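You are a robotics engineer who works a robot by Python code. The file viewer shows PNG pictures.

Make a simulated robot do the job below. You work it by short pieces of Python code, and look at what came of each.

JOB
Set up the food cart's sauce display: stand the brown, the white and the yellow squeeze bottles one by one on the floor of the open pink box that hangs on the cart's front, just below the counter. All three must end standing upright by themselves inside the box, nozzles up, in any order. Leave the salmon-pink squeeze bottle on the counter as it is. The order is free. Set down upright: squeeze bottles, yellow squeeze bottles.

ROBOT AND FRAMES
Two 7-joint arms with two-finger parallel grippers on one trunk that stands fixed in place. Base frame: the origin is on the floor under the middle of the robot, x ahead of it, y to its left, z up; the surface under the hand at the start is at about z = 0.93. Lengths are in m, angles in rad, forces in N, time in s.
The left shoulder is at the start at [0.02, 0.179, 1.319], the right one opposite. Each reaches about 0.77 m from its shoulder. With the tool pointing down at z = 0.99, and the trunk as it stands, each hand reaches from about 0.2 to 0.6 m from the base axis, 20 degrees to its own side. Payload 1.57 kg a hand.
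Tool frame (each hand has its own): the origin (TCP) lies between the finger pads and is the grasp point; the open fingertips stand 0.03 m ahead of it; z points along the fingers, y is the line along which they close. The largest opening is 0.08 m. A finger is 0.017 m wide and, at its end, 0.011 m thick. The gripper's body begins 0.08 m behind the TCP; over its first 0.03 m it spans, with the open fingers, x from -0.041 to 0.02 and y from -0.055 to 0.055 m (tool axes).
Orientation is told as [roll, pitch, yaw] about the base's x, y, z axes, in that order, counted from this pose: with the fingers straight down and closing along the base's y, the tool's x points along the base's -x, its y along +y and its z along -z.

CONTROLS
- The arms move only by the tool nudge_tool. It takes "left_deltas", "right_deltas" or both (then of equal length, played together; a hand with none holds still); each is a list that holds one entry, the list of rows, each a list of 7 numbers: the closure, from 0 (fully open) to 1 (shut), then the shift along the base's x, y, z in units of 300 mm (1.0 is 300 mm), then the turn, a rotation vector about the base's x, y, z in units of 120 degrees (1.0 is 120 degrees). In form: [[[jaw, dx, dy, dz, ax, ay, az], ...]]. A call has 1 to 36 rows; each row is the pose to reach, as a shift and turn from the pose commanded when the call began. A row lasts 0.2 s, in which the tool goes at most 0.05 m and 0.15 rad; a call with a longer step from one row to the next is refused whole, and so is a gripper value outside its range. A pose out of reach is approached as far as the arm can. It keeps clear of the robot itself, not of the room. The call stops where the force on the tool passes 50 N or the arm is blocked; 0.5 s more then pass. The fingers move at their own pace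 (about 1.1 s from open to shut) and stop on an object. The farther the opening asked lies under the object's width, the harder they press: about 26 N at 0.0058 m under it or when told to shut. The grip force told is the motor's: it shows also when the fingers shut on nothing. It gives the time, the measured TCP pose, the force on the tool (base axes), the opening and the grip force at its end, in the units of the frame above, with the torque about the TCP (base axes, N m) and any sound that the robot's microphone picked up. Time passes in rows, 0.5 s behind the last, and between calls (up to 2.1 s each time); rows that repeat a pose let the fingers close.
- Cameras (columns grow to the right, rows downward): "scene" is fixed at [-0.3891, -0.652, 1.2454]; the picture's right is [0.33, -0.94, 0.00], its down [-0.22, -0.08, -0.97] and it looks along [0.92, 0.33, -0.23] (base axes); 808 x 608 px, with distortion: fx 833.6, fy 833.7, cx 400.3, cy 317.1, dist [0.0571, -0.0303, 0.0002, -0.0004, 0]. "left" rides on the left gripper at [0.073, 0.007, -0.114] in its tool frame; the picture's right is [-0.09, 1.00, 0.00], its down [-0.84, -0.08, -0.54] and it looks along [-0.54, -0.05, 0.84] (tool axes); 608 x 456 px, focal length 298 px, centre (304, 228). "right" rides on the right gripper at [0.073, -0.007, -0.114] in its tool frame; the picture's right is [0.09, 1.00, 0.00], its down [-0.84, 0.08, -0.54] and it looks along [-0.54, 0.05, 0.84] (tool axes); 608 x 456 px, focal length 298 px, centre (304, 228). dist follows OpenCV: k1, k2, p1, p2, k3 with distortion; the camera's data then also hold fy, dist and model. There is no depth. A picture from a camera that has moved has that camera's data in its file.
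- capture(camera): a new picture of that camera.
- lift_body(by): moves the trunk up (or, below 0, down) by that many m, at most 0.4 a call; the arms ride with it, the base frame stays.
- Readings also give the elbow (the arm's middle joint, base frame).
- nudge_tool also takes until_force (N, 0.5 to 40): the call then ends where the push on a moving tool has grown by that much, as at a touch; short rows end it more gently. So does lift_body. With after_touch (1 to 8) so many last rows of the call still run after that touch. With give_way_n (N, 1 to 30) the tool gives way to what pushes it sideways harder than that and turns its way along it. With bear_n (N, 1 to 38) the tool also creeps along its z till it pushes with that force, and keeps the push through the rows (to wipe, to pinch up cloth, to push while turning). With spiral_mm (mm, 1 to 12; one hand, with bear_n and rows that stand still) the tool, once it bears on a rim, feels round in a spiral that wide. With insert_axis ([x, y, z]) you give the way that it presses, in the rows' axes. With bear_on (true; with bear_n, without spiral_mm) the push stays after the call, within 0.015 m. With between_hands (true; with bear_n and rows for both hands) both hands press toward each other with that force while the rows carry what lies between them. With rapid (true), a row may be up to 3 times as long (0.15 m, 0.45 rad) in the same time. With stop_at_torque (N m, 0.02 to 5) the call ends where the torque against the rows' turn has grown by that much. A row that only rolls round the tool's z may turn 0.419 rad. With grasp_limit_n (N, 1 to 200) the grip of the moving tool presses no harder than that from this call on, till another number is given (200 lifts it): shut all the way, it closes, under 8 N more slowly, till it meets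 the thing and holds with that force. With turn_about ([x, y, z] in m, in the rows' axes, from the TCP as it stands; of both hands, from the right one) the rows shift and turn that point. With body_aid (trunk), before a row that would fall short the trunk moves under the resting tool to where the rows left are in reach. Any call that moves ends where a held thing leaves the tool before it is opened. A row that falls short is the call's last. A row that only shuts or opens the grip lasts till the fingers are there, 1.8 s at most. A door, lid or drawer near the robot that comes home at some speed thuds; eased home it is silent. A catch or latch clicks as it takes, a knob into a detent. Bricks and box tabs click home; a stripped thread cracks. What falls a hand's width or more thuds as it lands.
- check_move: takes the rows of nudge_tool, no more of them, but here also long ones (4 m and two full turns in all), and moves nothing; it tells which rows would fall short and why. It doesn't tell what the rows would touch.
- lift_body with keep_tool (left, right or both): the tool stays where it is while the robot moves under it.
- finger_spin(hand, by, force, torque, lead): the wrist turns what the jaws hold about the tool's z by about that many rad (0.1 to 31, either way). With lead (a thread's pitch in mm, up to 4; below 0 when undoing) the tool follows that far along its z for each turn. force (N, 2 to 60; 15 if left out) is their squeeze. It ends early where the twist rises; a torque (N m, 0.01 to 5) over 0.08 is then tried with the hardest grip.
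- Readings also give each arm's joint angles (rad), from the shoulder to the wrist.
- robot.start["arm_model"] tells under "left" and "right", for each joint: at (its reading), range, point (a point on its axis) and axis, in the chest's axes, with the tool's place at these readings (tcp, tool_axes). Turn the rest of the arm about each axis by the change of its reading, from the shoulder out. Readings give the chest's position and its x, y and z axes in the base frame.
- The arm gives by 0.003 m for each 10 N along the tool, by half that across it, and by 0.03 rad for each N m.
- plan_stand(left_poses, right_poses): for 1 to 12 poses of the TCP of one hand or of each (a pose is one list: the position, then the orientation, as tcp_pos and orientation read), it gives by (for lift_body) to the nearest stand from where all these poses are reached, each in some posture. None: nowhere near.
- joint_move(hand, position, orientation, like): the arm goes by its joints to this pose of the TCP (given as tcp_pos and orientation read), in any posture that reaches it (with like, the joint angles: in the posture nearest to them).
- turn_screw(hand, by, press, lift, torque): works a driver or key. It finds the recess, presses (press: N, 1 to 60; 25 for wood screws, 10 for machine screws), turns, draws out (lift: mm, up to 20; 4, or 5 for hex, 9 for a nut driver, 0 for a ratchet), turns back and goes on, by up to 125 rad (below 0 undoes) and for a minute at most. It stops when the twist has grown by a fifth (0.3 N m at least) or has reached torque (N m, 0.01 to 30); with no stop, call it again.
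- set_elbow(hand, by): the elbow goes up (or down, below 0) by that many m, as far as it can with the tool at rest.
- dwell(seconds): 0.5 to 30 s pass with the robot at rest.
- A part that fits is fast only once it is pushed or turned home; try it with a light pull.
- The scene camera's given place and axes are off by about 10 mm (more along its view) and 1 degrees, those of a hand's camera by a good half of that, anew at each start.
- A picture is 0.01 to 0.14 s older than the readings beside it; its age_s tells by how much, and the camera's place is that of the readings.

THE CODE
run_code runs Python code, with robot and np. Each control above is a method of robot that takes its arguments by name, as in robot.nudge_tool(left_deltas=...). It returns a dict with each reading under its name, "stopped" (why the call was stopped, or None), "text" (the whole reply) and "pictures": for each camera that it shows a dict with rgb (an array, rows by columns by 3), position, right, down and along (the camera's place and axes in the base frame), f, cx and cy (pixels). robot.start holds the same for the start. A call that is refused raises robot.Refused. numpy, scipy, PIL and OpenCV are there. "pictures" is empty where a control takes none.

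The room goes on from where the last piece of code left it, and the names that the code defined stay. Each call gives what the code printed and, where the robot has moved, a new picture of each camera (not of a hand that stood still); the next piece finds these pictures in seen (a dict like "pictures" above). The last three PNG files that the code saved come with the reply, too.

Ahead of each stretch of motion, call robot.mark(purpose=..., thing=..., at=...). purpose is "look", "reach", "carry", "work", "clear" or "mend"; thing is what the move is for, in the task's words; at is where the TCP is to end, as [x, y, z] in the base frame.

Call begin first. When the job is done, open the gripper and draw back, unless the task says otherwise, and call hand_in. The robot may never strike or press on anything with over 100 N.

Request:
begin()

```text
The code runs in /workdir/runs/start0.
t: 0.0
left_tcp_pos: [0.3993, -0.0232, 1.2533]
left_orientation: [-0.001, -0.001, 0.001]
left_force: [0.1, 0.4, 0.3]
left_ft_torque: [0.02, 0.0, 0.02]
left_finger_gap: 0.0798
left_grip_force: 0.1
left_joint angles: [1.834, 0.232, -1.436, 1.466, -1.33, 1.785, -1.861]
left_elbow: [0.2994, 0.2193, 1.3995]
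right_tcp_pos: [0.3264, -0.4507, 1.202]
right_orientation: [-0.001, 0.0, -0.001]
right_force: [1.3, 0.6, 0.0]
right_ft_torque: [0.02, -0.04, 0.01]
right_finger_gap: 0.0803
right_grip_force: 0.1
right_joint angles: [-0.108, 1.824, 0.178, 1.665, 1.827, -1.613, 0.138]
right_elbow: [0.0586, -0.4601, 1.3955]
trunk travel left (down, up): [-0.373, 0.197]
chest position: [0.0004, -0.0001, 1.3202]
chest axes: [[1.0, 0.0002, 0.0], [-0.0002, 1.0, 0.0], [0.0, 0.0, 1.0]]
at 0 s; pictures: scene, right, left
```

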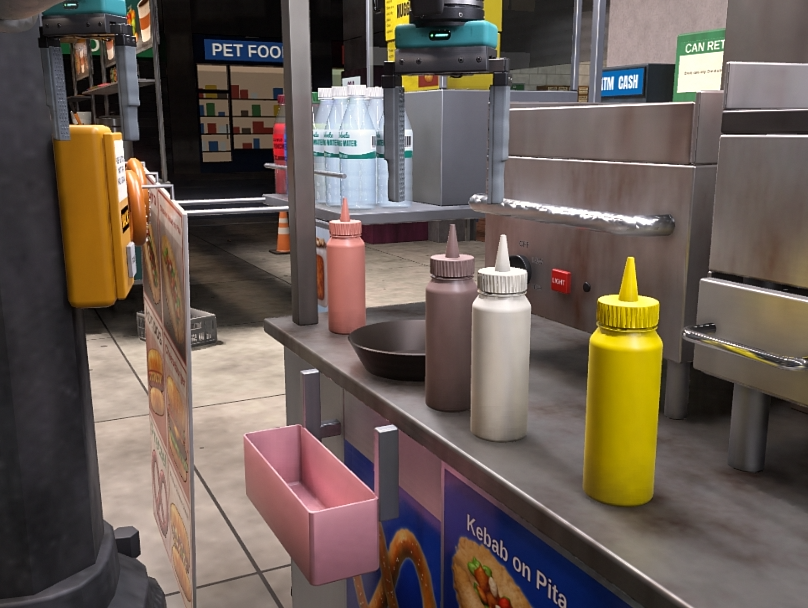

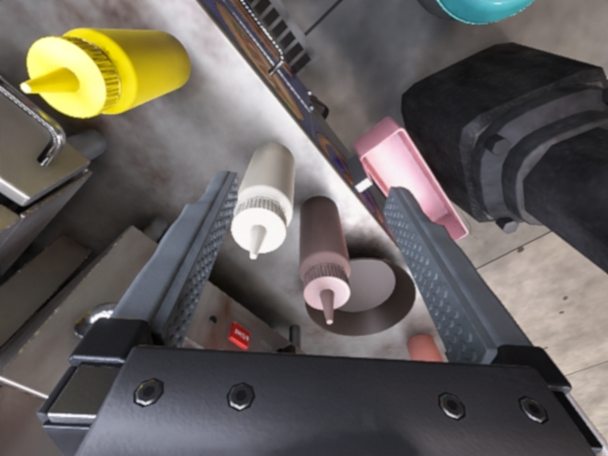

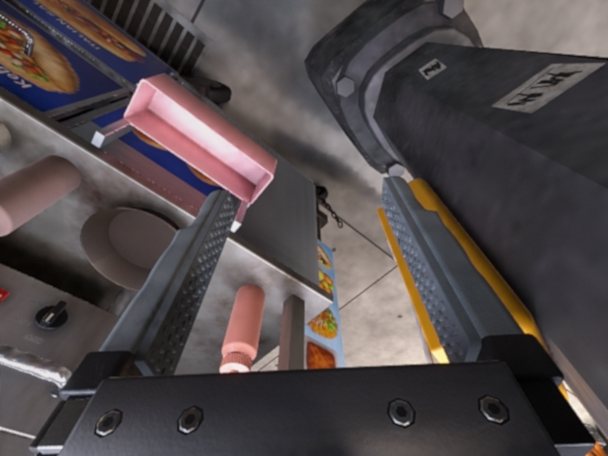

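```python
import numpy as np, cv2
from PIL import Image
S=robot.start
print([k for k in S.keys()])
for k,v in S['pictures'].items():
    print(k,{a:(b if a!='rgb' else b.shape) for a,b in v.items()})
print(S['arm_model'])
P0=S['pictures']
def up(p,name,box=None,s=2):
    im=Image.fromarray(p['rgb'] if isinstance(p,dict) else p)
    if box: im=im.crop(box)
    im=im.resize((im.width*s,im.height*s),Image.LANCZOS); im.save(name)
up(P0['scene'],'s.png');up(P0['left'],'l.png');up(P0['right'],'r.png')
```

```text
['stopped', 'text', 't', 'left_tcp_pos', 'left_orientation', 'left_force', 'left_ft_torque', 'left_finger_gap', 'left_grip_force', 'left_joint angles', 'left_elbow', 'right_tcp_pos', 'right_orientation', 'right_force', 'right_ft_torque', 'right_finger_gap', 'right_grip_force', 'right_joint angles', 'right_elbow', 'trunk travel left (down, up)', 'chest position', 'chest axes', 'pictures', 'arm_model']
scene {'position': array([-0.3891, -0.652 ,  1.2454]), 'right': array([ 0.3344, -0.9424,  0.    ]), 'down': array([-0.2178, -0.0773, -0.9729]), 'along': array([ 0.9169,  0.3254, -0.2311]), 'f': 833.6, 'cx': 400.3, 'cy': 317.1, 'fy': 833.7, 'dist': array([ 0.0571, -0.0303,  0.0002, -0.0004,  0.    ]), 'model': 'radial', 'age_s': 0.112, 'rgb': (608, 808, 3)}
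right {'position': array([ 0.2511, -0.4571,  1.3157]), 'right': array([-0.0896,  0.9959, -0.0014]), 'down': array([0.8367, 0.076 , 0.5424]), 'along': array([ 0.5403,  0.0474, -0.8401]), 'f': 297.7, 'cx': 304.0, 'cy': 228.0, 'age_s': 0.128, 'rgb': (456, 608, 3)}
left {'position': array([ 0.3278, -0.0149,  1.3666]), 'right': array([0.091 , 0.9958, 0.0014]), 'down': array([ 0.8366, -0.0772,  0.5422]), 'along': array([ 0.5401, -0.0482, -0.8402]), 'f': 297.7, 'cx': 304.0, 'cy': 228.0, 'age_s': 0.108, 'rgb': (456, 608, 3)}
{'left': {'at': [1.83469, 0.23143, -1.43641, 1.46643, -1.33029, 1.78617, -1.86122], 'range': [[-1.15192, 2.96706], [-0.40143, 2.56563], [-2.56563, 2.56563], [0.03491, 2.51327], [-2.86234, 2.86234], [-2.00713, 2.00713], [-3.00197, 3.00197]], 'point': [[0.02, 0.1132, 0.0], [0.02, 0.1792, 0.0], [0.1021, 0.1993, 0.0222], [0.2988, 0.2187, 0.0793], [0.349, 0.1476, 0.1043], [0.4004, -0.0234, 0.1434], [0.4004, -0.0234, 0.0884]], 'axis': [[0.0, -1.0, 0.0], [-0.2609, 0.0, 0.9654], [-0.9396, -0.2294, -0.2539], [0.2882, -0.1304, -0.9486], [-0.2814, 0.9354, -0.214], [0.9576, 0.2881, 0.0002], [-0.0003, 0.0002, 1.0]], 'slides': [False, False, False, False, False, False, False], 'tcp': [0.4004, -0.0235, -0.0666], 'tool_axes': [[-1.0, -0.0018, -0.0003], [-0.0018, 1.0, -0.0002], [0.0003, -0.0002, -1.0]]}, 'right': {'at': [-0.10751, 1.82422, 0.17872, 1.66522, 1.82771, -1.61216, 0.1384], 'range': [[-1.15192, 2.96706], [-0.40143, 2.56563], [-2.56563, 2.56563], [0.03491, 2.51327], [-2.86234, 2.86234], [-2.00713, 2.00713], [-3.00197, 3.00197]], 'point': [[0.02, -0.1132, 0.0], [0.02, -0.1792, 0.0], [0.0224, -0.2638, 0.0218], [0.0561, -0.4599, 0.0745], [0.1446, -0.4753, 0.0852], [0.3256, -0.4505, 0.0929], [0.3256, -0.4506, 0.0379]], 'axis': [[0.0, -1.0, 0.0], [-0.9942, 0.0, 0.1074],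 [0.0269, -0.968, 0.2493], [-0.0745, 0.2468, 0.9662], [0.9899, 0.1357, 0.0416], [0.1358, -0.9907, 0.0006], [0.0004, -0.0005, -1.0]], 'slides': [False, False, False, False, False, False, False], 'tcp': [0.3256, -0.4506, -0.1171], 'tool_axes': [[-1.0, 0.0022, -0.0004], [0.0022, 1.0, -0.0005], [0.0004, -0.0005, -1.0]]}}
at 0 s; pictures: s.png, l.png, r.png
```

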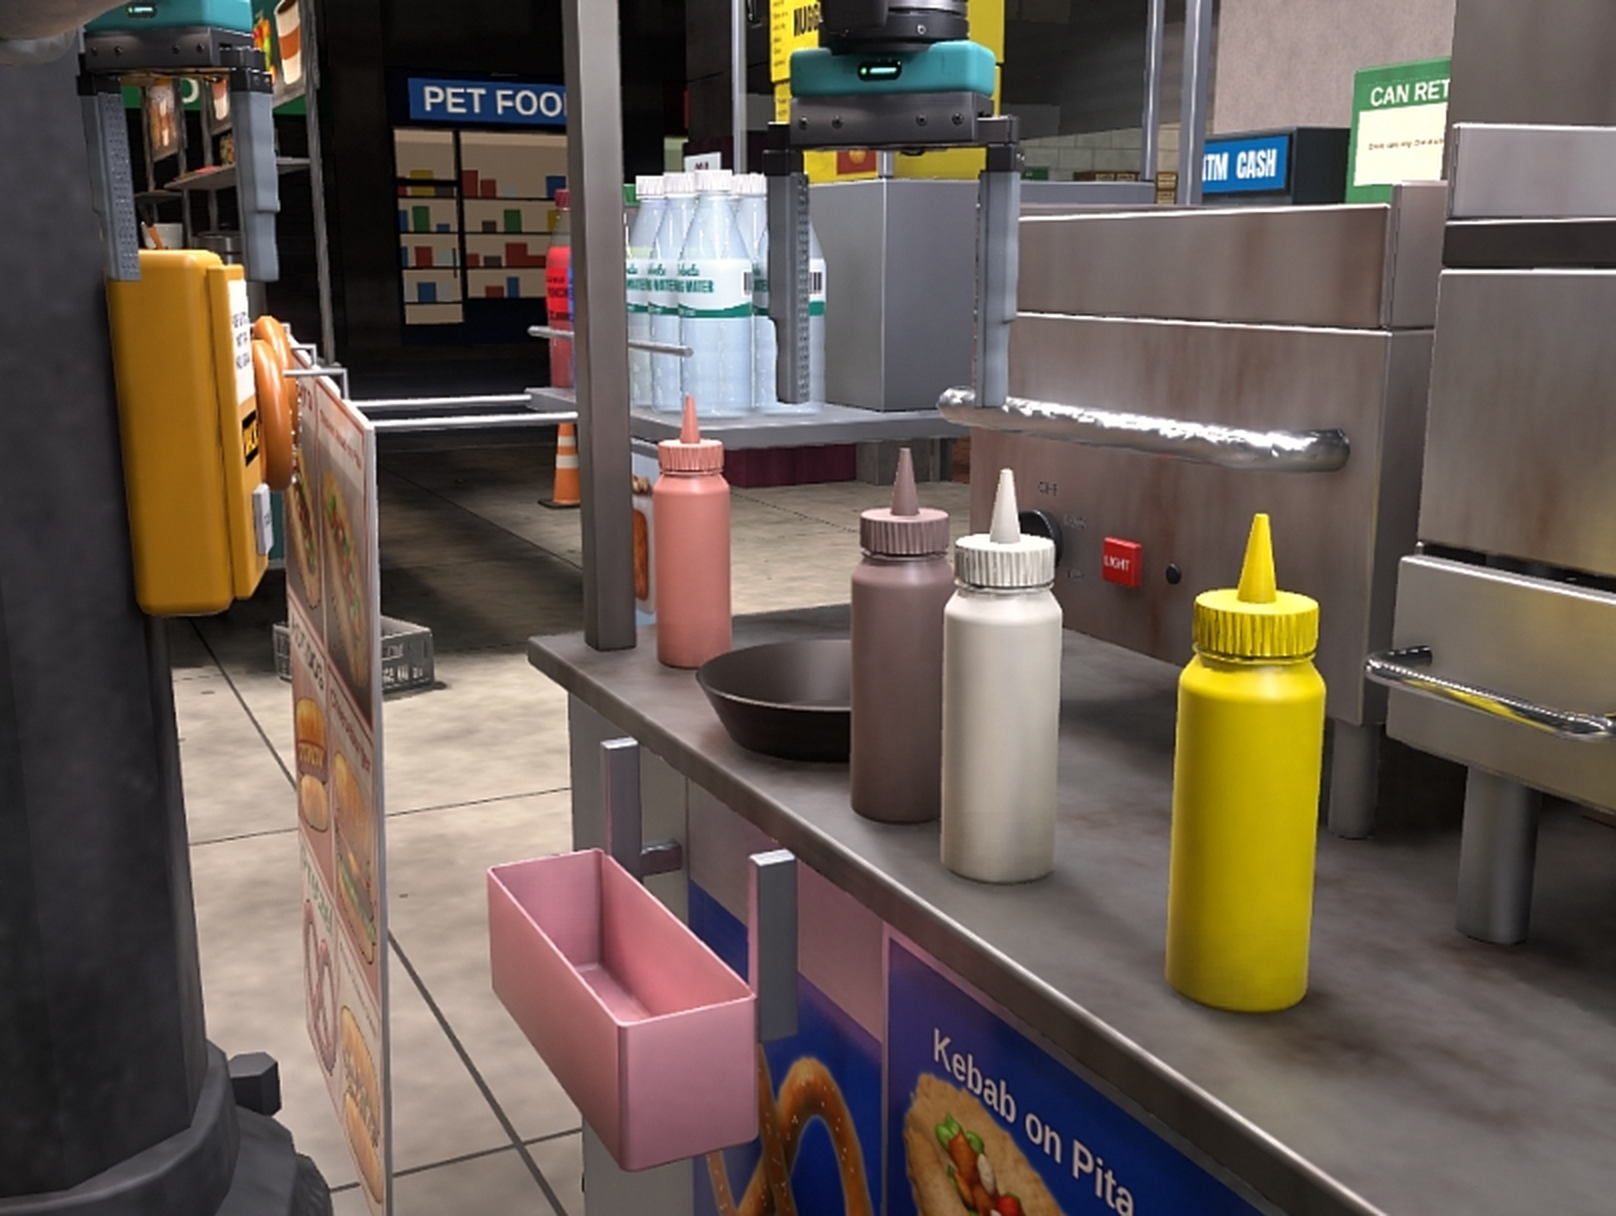

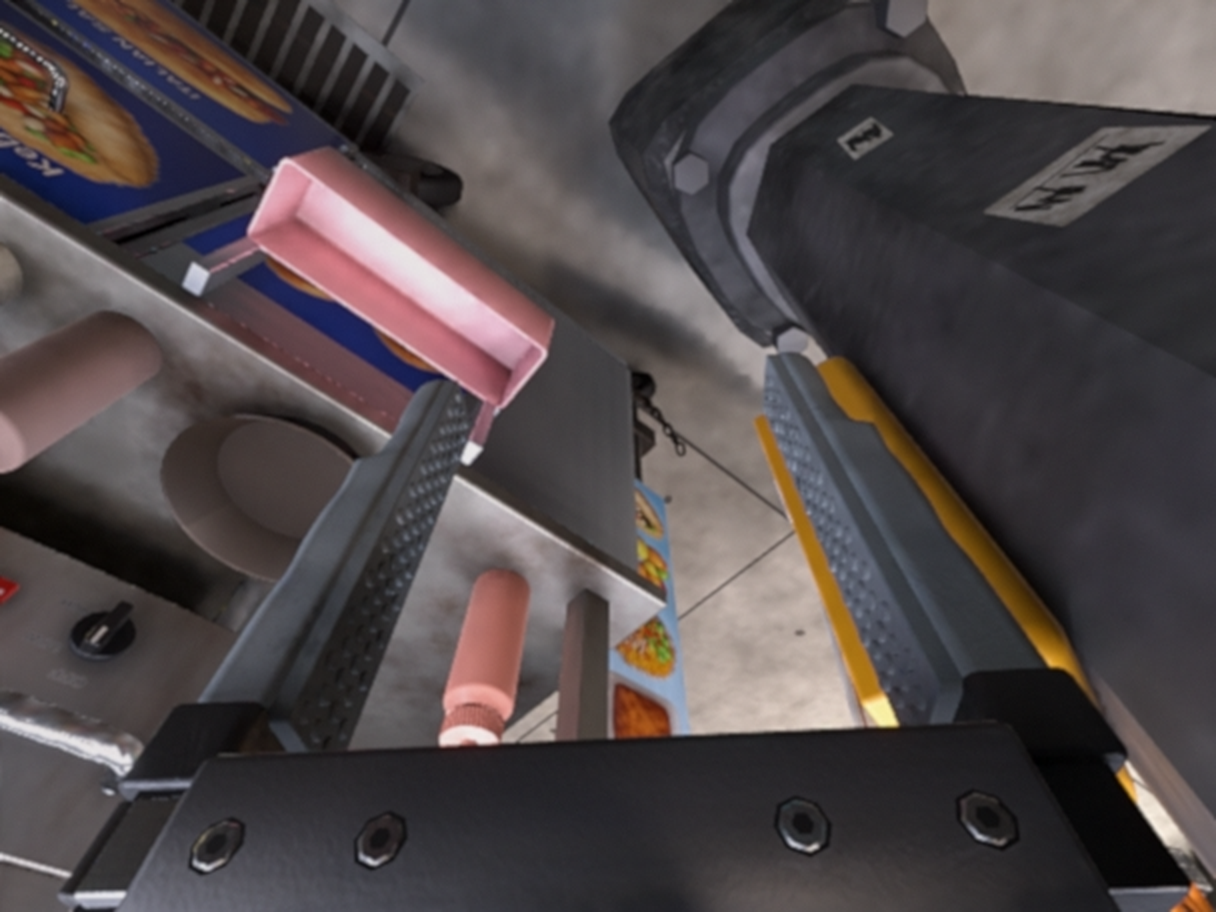

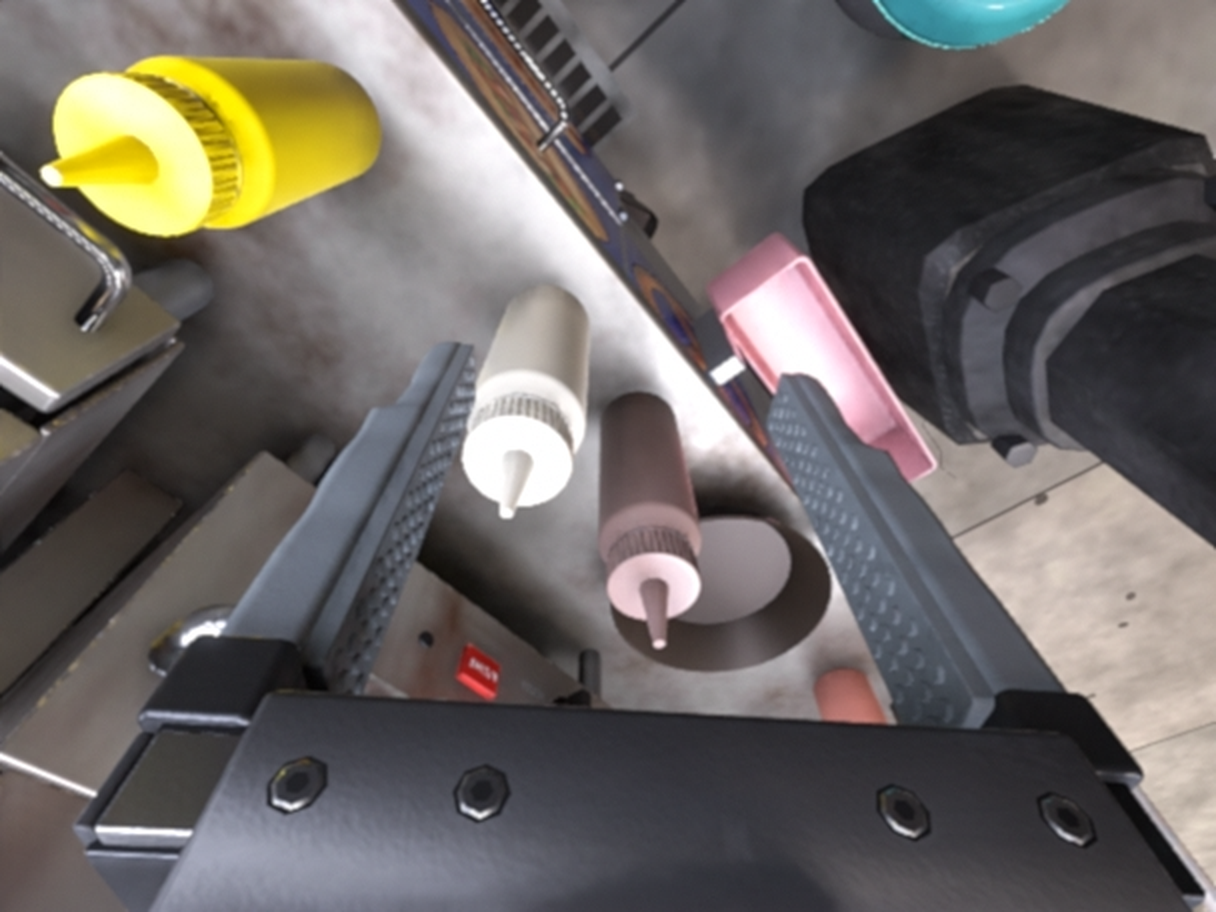

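```python
def ray(p,u,v):
    x=(u-p['cx'])/p['f']; y=(v-p['cy'])/p.get('fy',p['f'])
    if 'dist' in p and p['dist'] is not None:
        K=np.array([[p['f'],0,p['cx']],[0,p['fy'],p['cy']],[0,0,1]])
        x,y=cv2.undistortPoints(np.array([[[u,v]]],float),K,np.array(p['dist'],float))[0,0]
    d=np.array(p['along'])+x*np.array(p['right'])+y*np.array(p['down'])
    return np.array(p['position'],float),d/np.linalg.norm(d)
def proj(p,X):
    X=np.atleast_2d(X)-p['position']
    z=X@p['along'];x=X@p['right']/z;y=X@p['down']/z
    if 'dist' in p:
        k1,k2,p1,p2,k3=p['dist'];r2=x*x+y*y;g=1+k1*r2+k2*r2**2+k3*r2**3
        x,y=x*g+2*p1*x*y+p2*(r2+2*x*x),y*g+p1*(r2+2*y*y)+2*p2*x*y
    return np.c_[p['cx']+p['f']*x,p['cy']+p.get('fy',p['f'])*y]
def tri(obs):
    A=np.zeros((3,3));b=np.zeros(3);R=[]
    for p,u,v in obs:
        o,d=ray(p,u,v);M=np.eye(3)-np.outer(d,d);A+=M;b+=M@o;R.append((o,M))
    X=np.linalg.solve(A,b)
    return X,[round(float(np.linalg.norm(M@(X-o))),4) for o,M in R]
def onz(p,u,v,z):
    o,d=ray(p,u,v);return o+d*(z-o[2])/d[2]
np.set_printoptions(precision=4,suppress=True)
s,l,r=P0['scene'],P0['left'],P0['right']
h=lambda p,u,v:(p,u/2-.25,v/2-.25)
print('Y',tri([h(s,1261,515),h(r,50,176)]))
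print('W',tri([h(s,1006,469),h(r,507,514)]))
print('B',tri([h(s,905,448),h(r,659,644)]))
print('near outer',tri([h(s,620,1026),h(l,283,160),h(r,806,256)]))
print('near cart',tri([h(s,754,993),h(l,248,234),h(r,720,317)]))
print('far outer',tri([h(s,487,869),h(l,547,353),h(r,935,467)]))
print('far cart',tri([h(s,601,849),h(l,499,405)]))
print('near post',tri([h(s,772,857),h(l,195,278),h(r,725,373)]))
print('far post',tri([h(s,619,742),h(l,470,453)]))
up(s,'s.png',(230,350,420,600),5);up(l,'l.png',(80,60,290,245),6);up(r,'r.png',(335,105,485,250),7)
```

```text
Y (array([ 0.288 , -0.605 ,  1.1391]), [0.0008, 0.0008])
W (array([ 0.3928, -0.4807,  1.1389]), [0.0023, 0.0023])
B (array([ 0.461 , -0.4124,  1.1379]), [0.0036, 0.0036])
near outer (array([ 0.3619, -0.2847,  0.8284]), [0.0037, 0.0021, 0.0047])
near cart (array([ 0.4172, -0.3408,  0.829 ]), [0.0054, 0.0046, 0.0074])
far outer (array([ 0.552 , -0.096 ,  0.8227]), [0.0062, 0.001, 0.0069])
far cart (array([ 0.6013, -0.1515,  0.8296]), [0.0008, 0.0008])
near post (array([ 0.4322, -0.3471,  0.9065]), [0.0049, 0.003, 0.0064])
far post (array([ 0.6065, -0.1662,  0.9084]), [0.0006, 0.0006])
at 0 s; pictures: s.png, l.png, r.png
```

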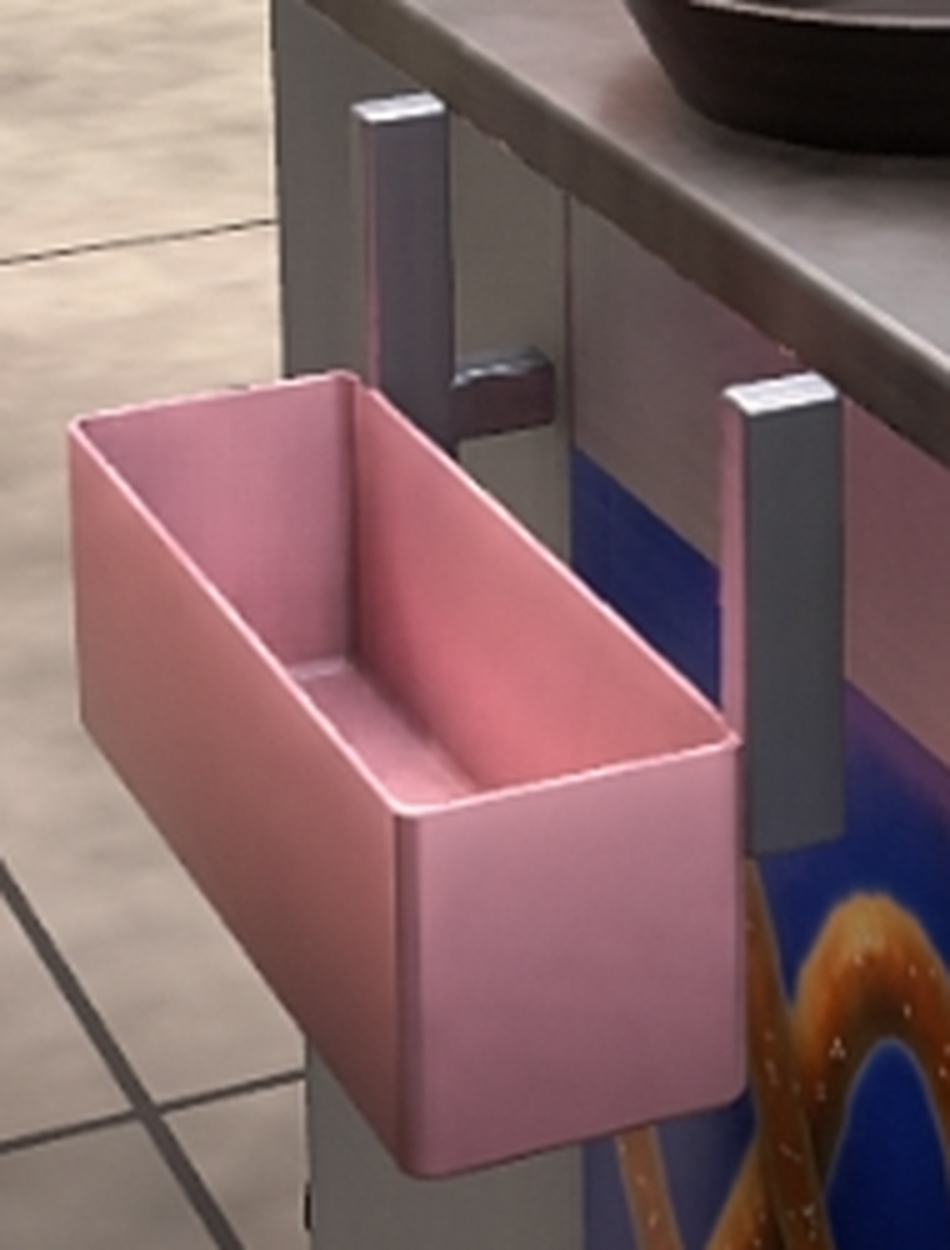

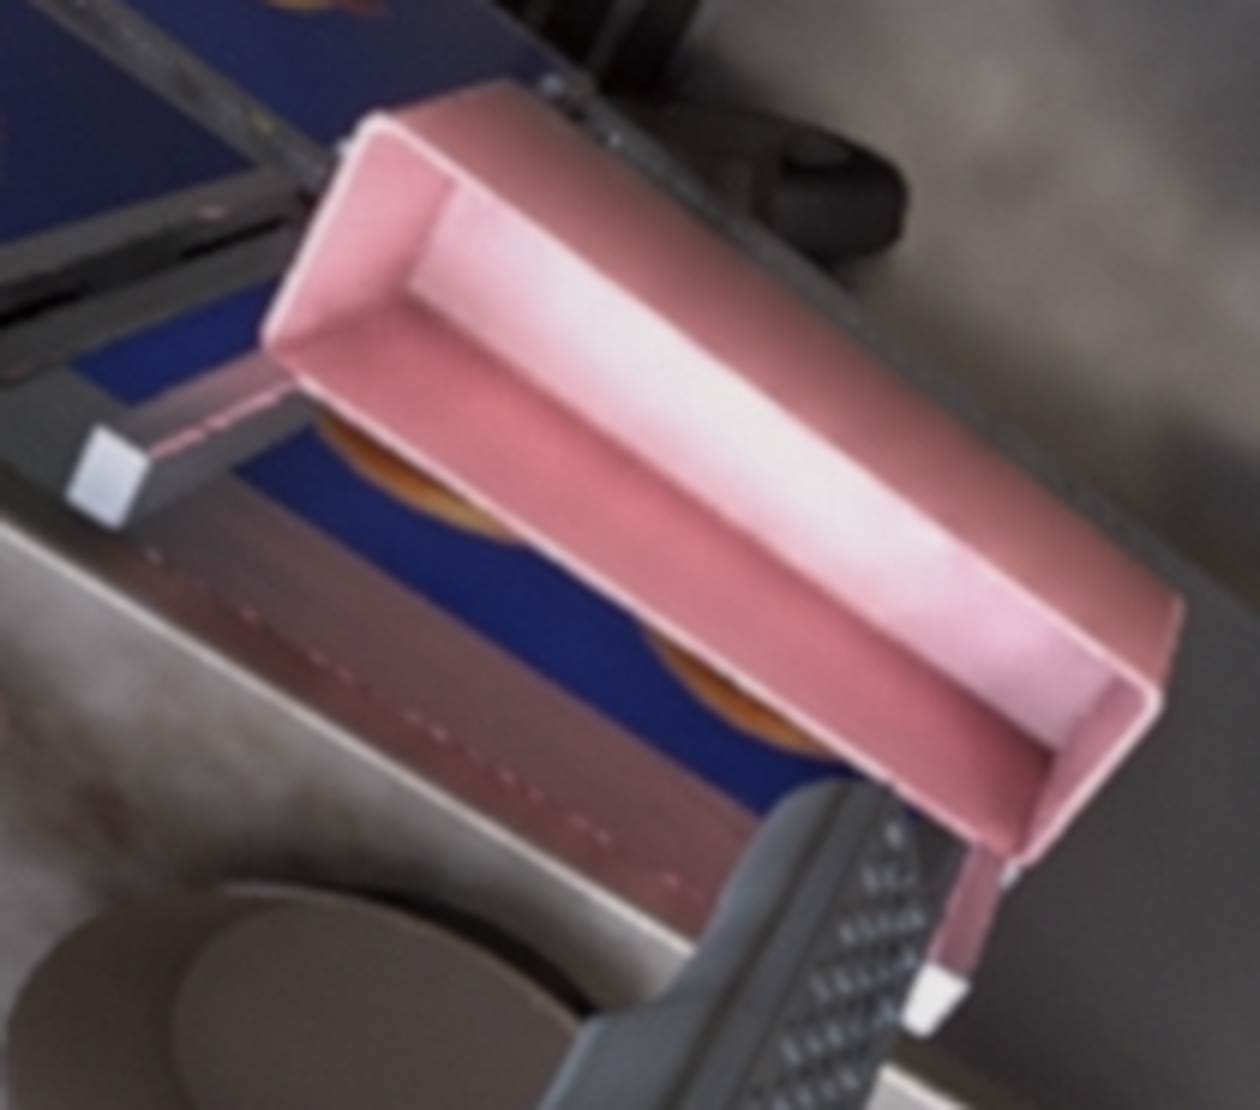

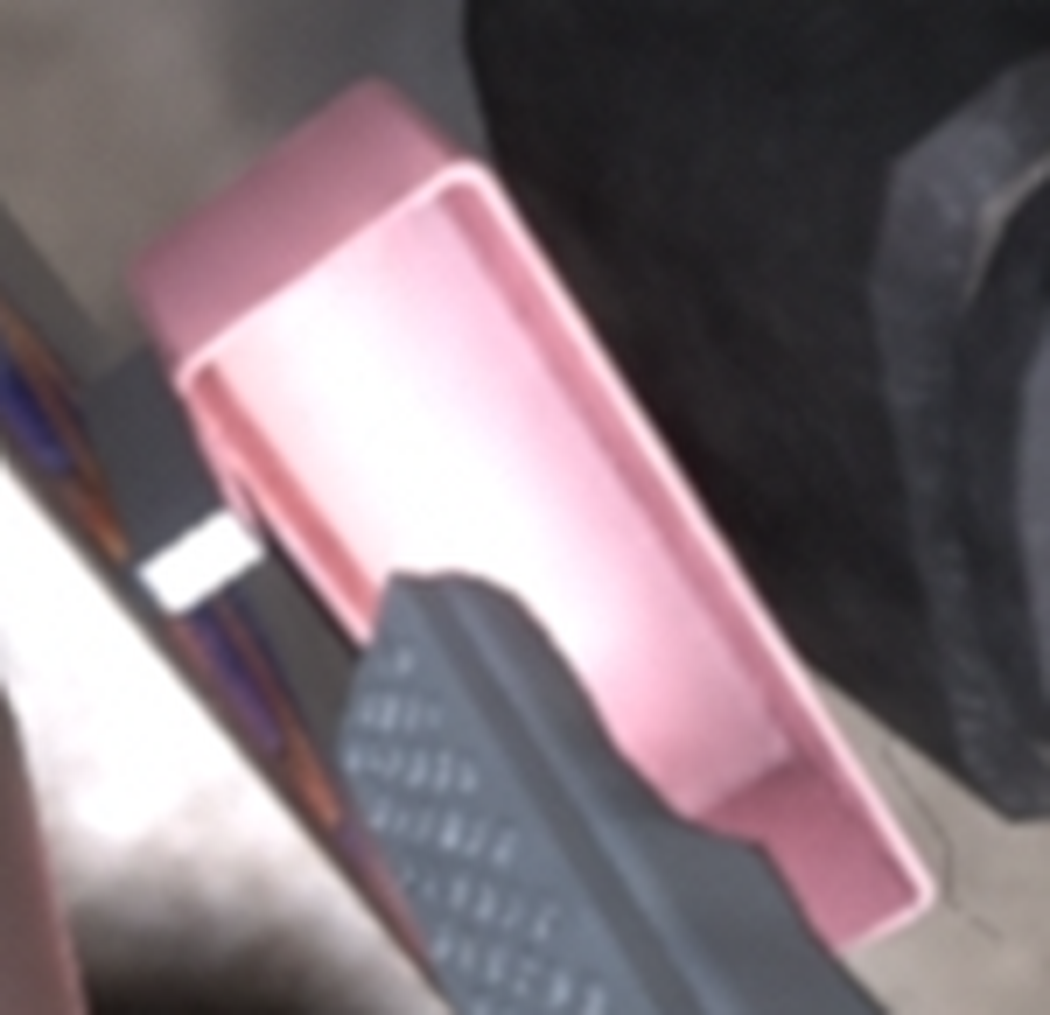

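```python
up(s,'s.png',(410,210,540,450),6);up(s,'l.png',(570,245,690,515),5);up(s,'r.png',(370,30,530,220),7)
```

```text
at 0 s; pictures: s.png, l.png, r.png
```

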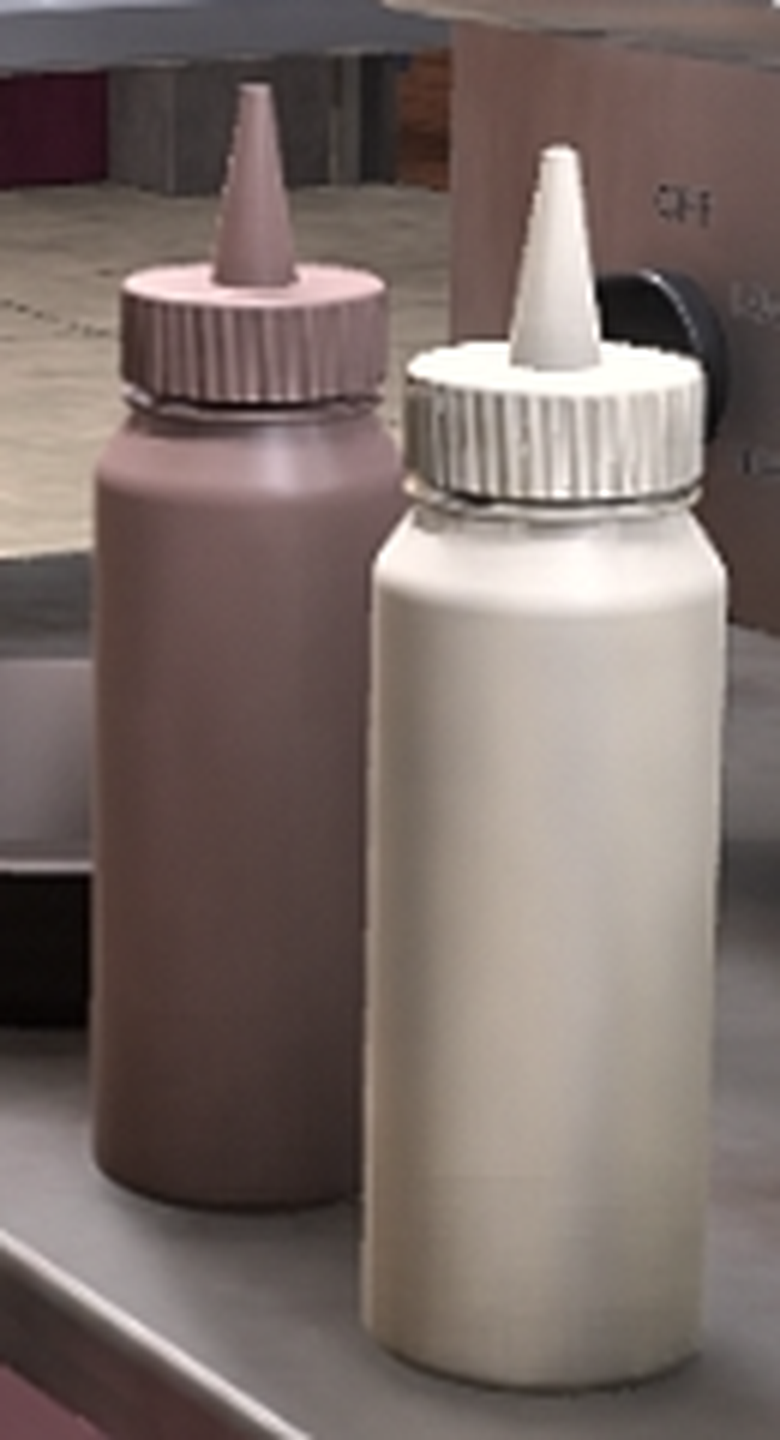

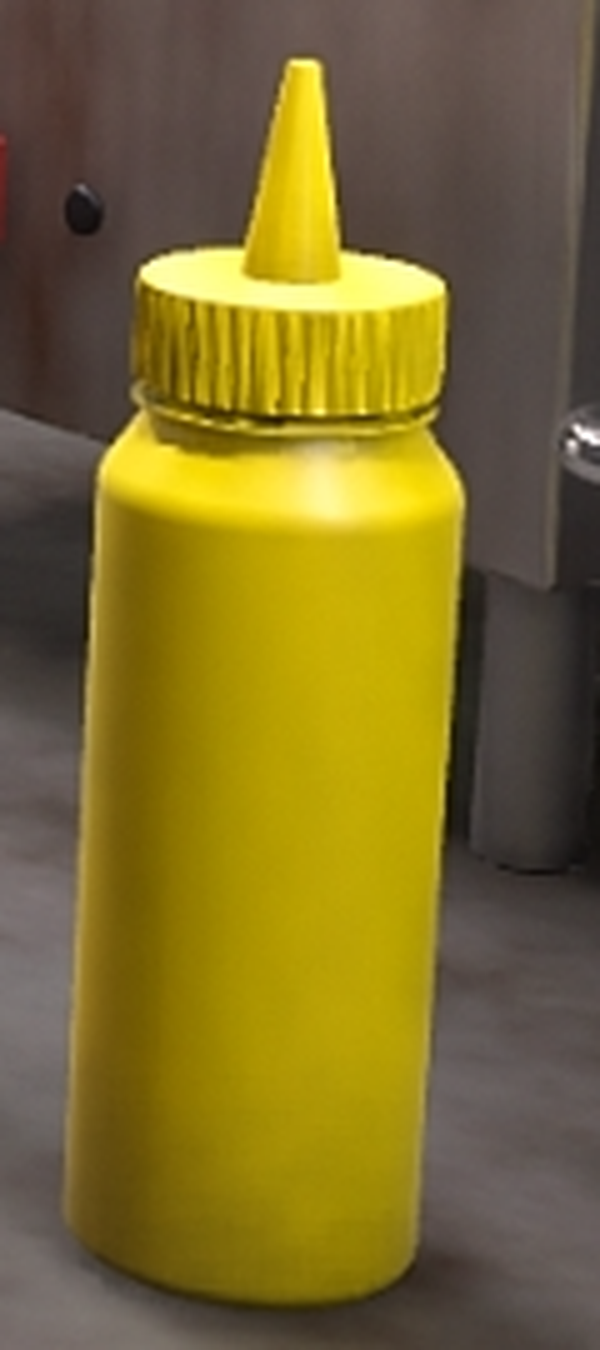

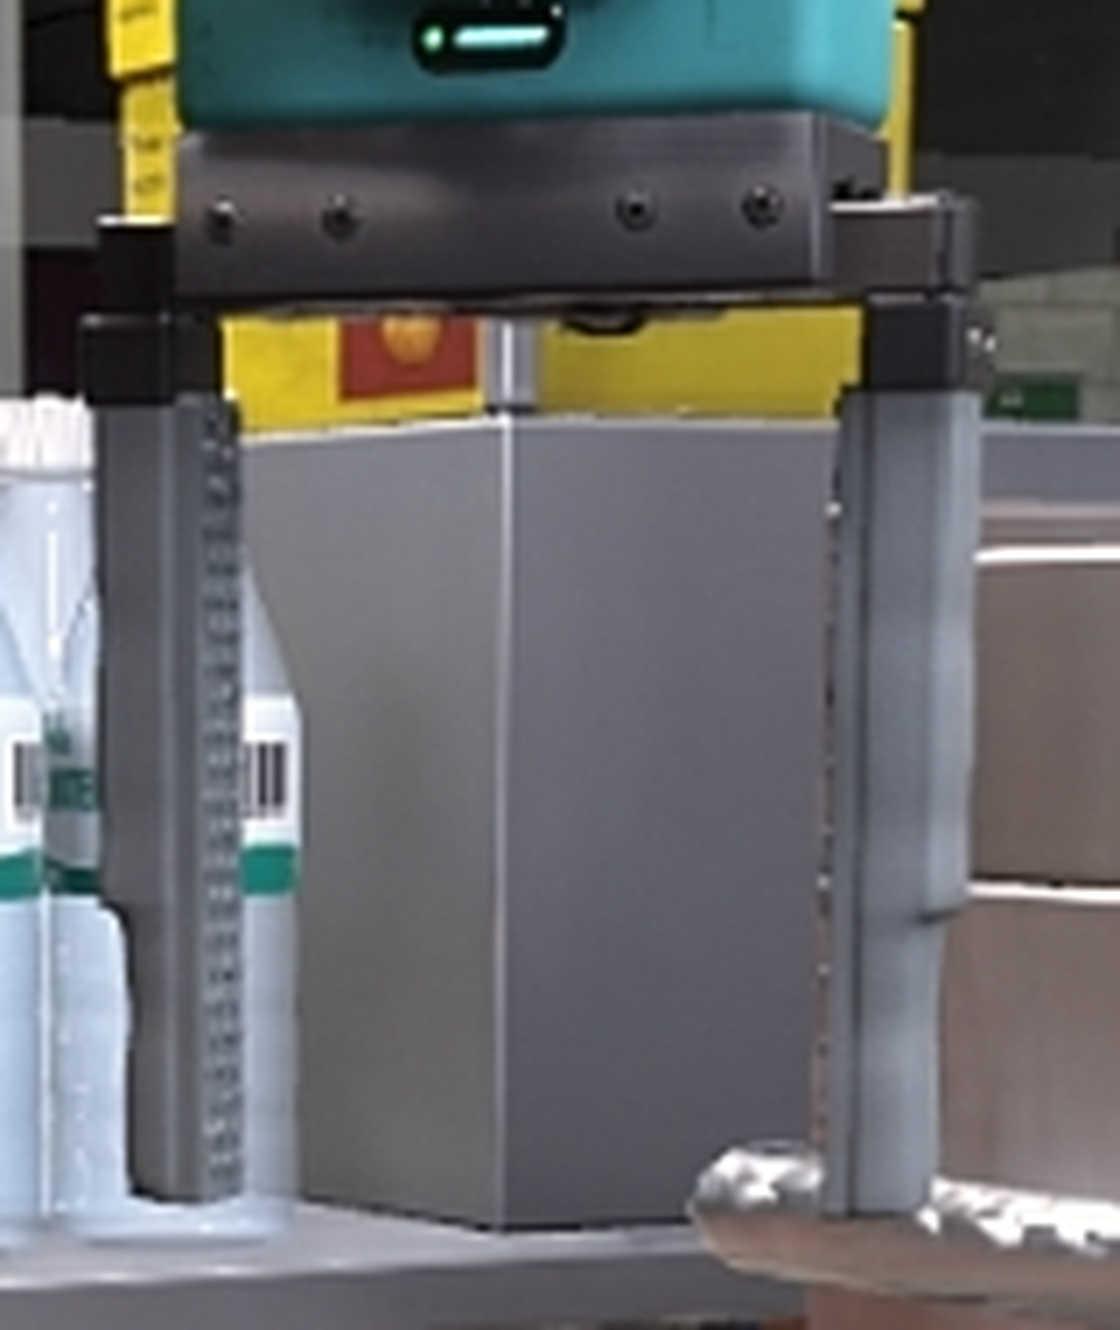

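```python
up(r,'s.png',(190,130,430,360),6);up(r,'l.png',(0,10,210,200),6);up(s,'r.png',(30,0,200,320),5)
```

```text
at 0 s; pictures: s.png, l.png, r.png
```

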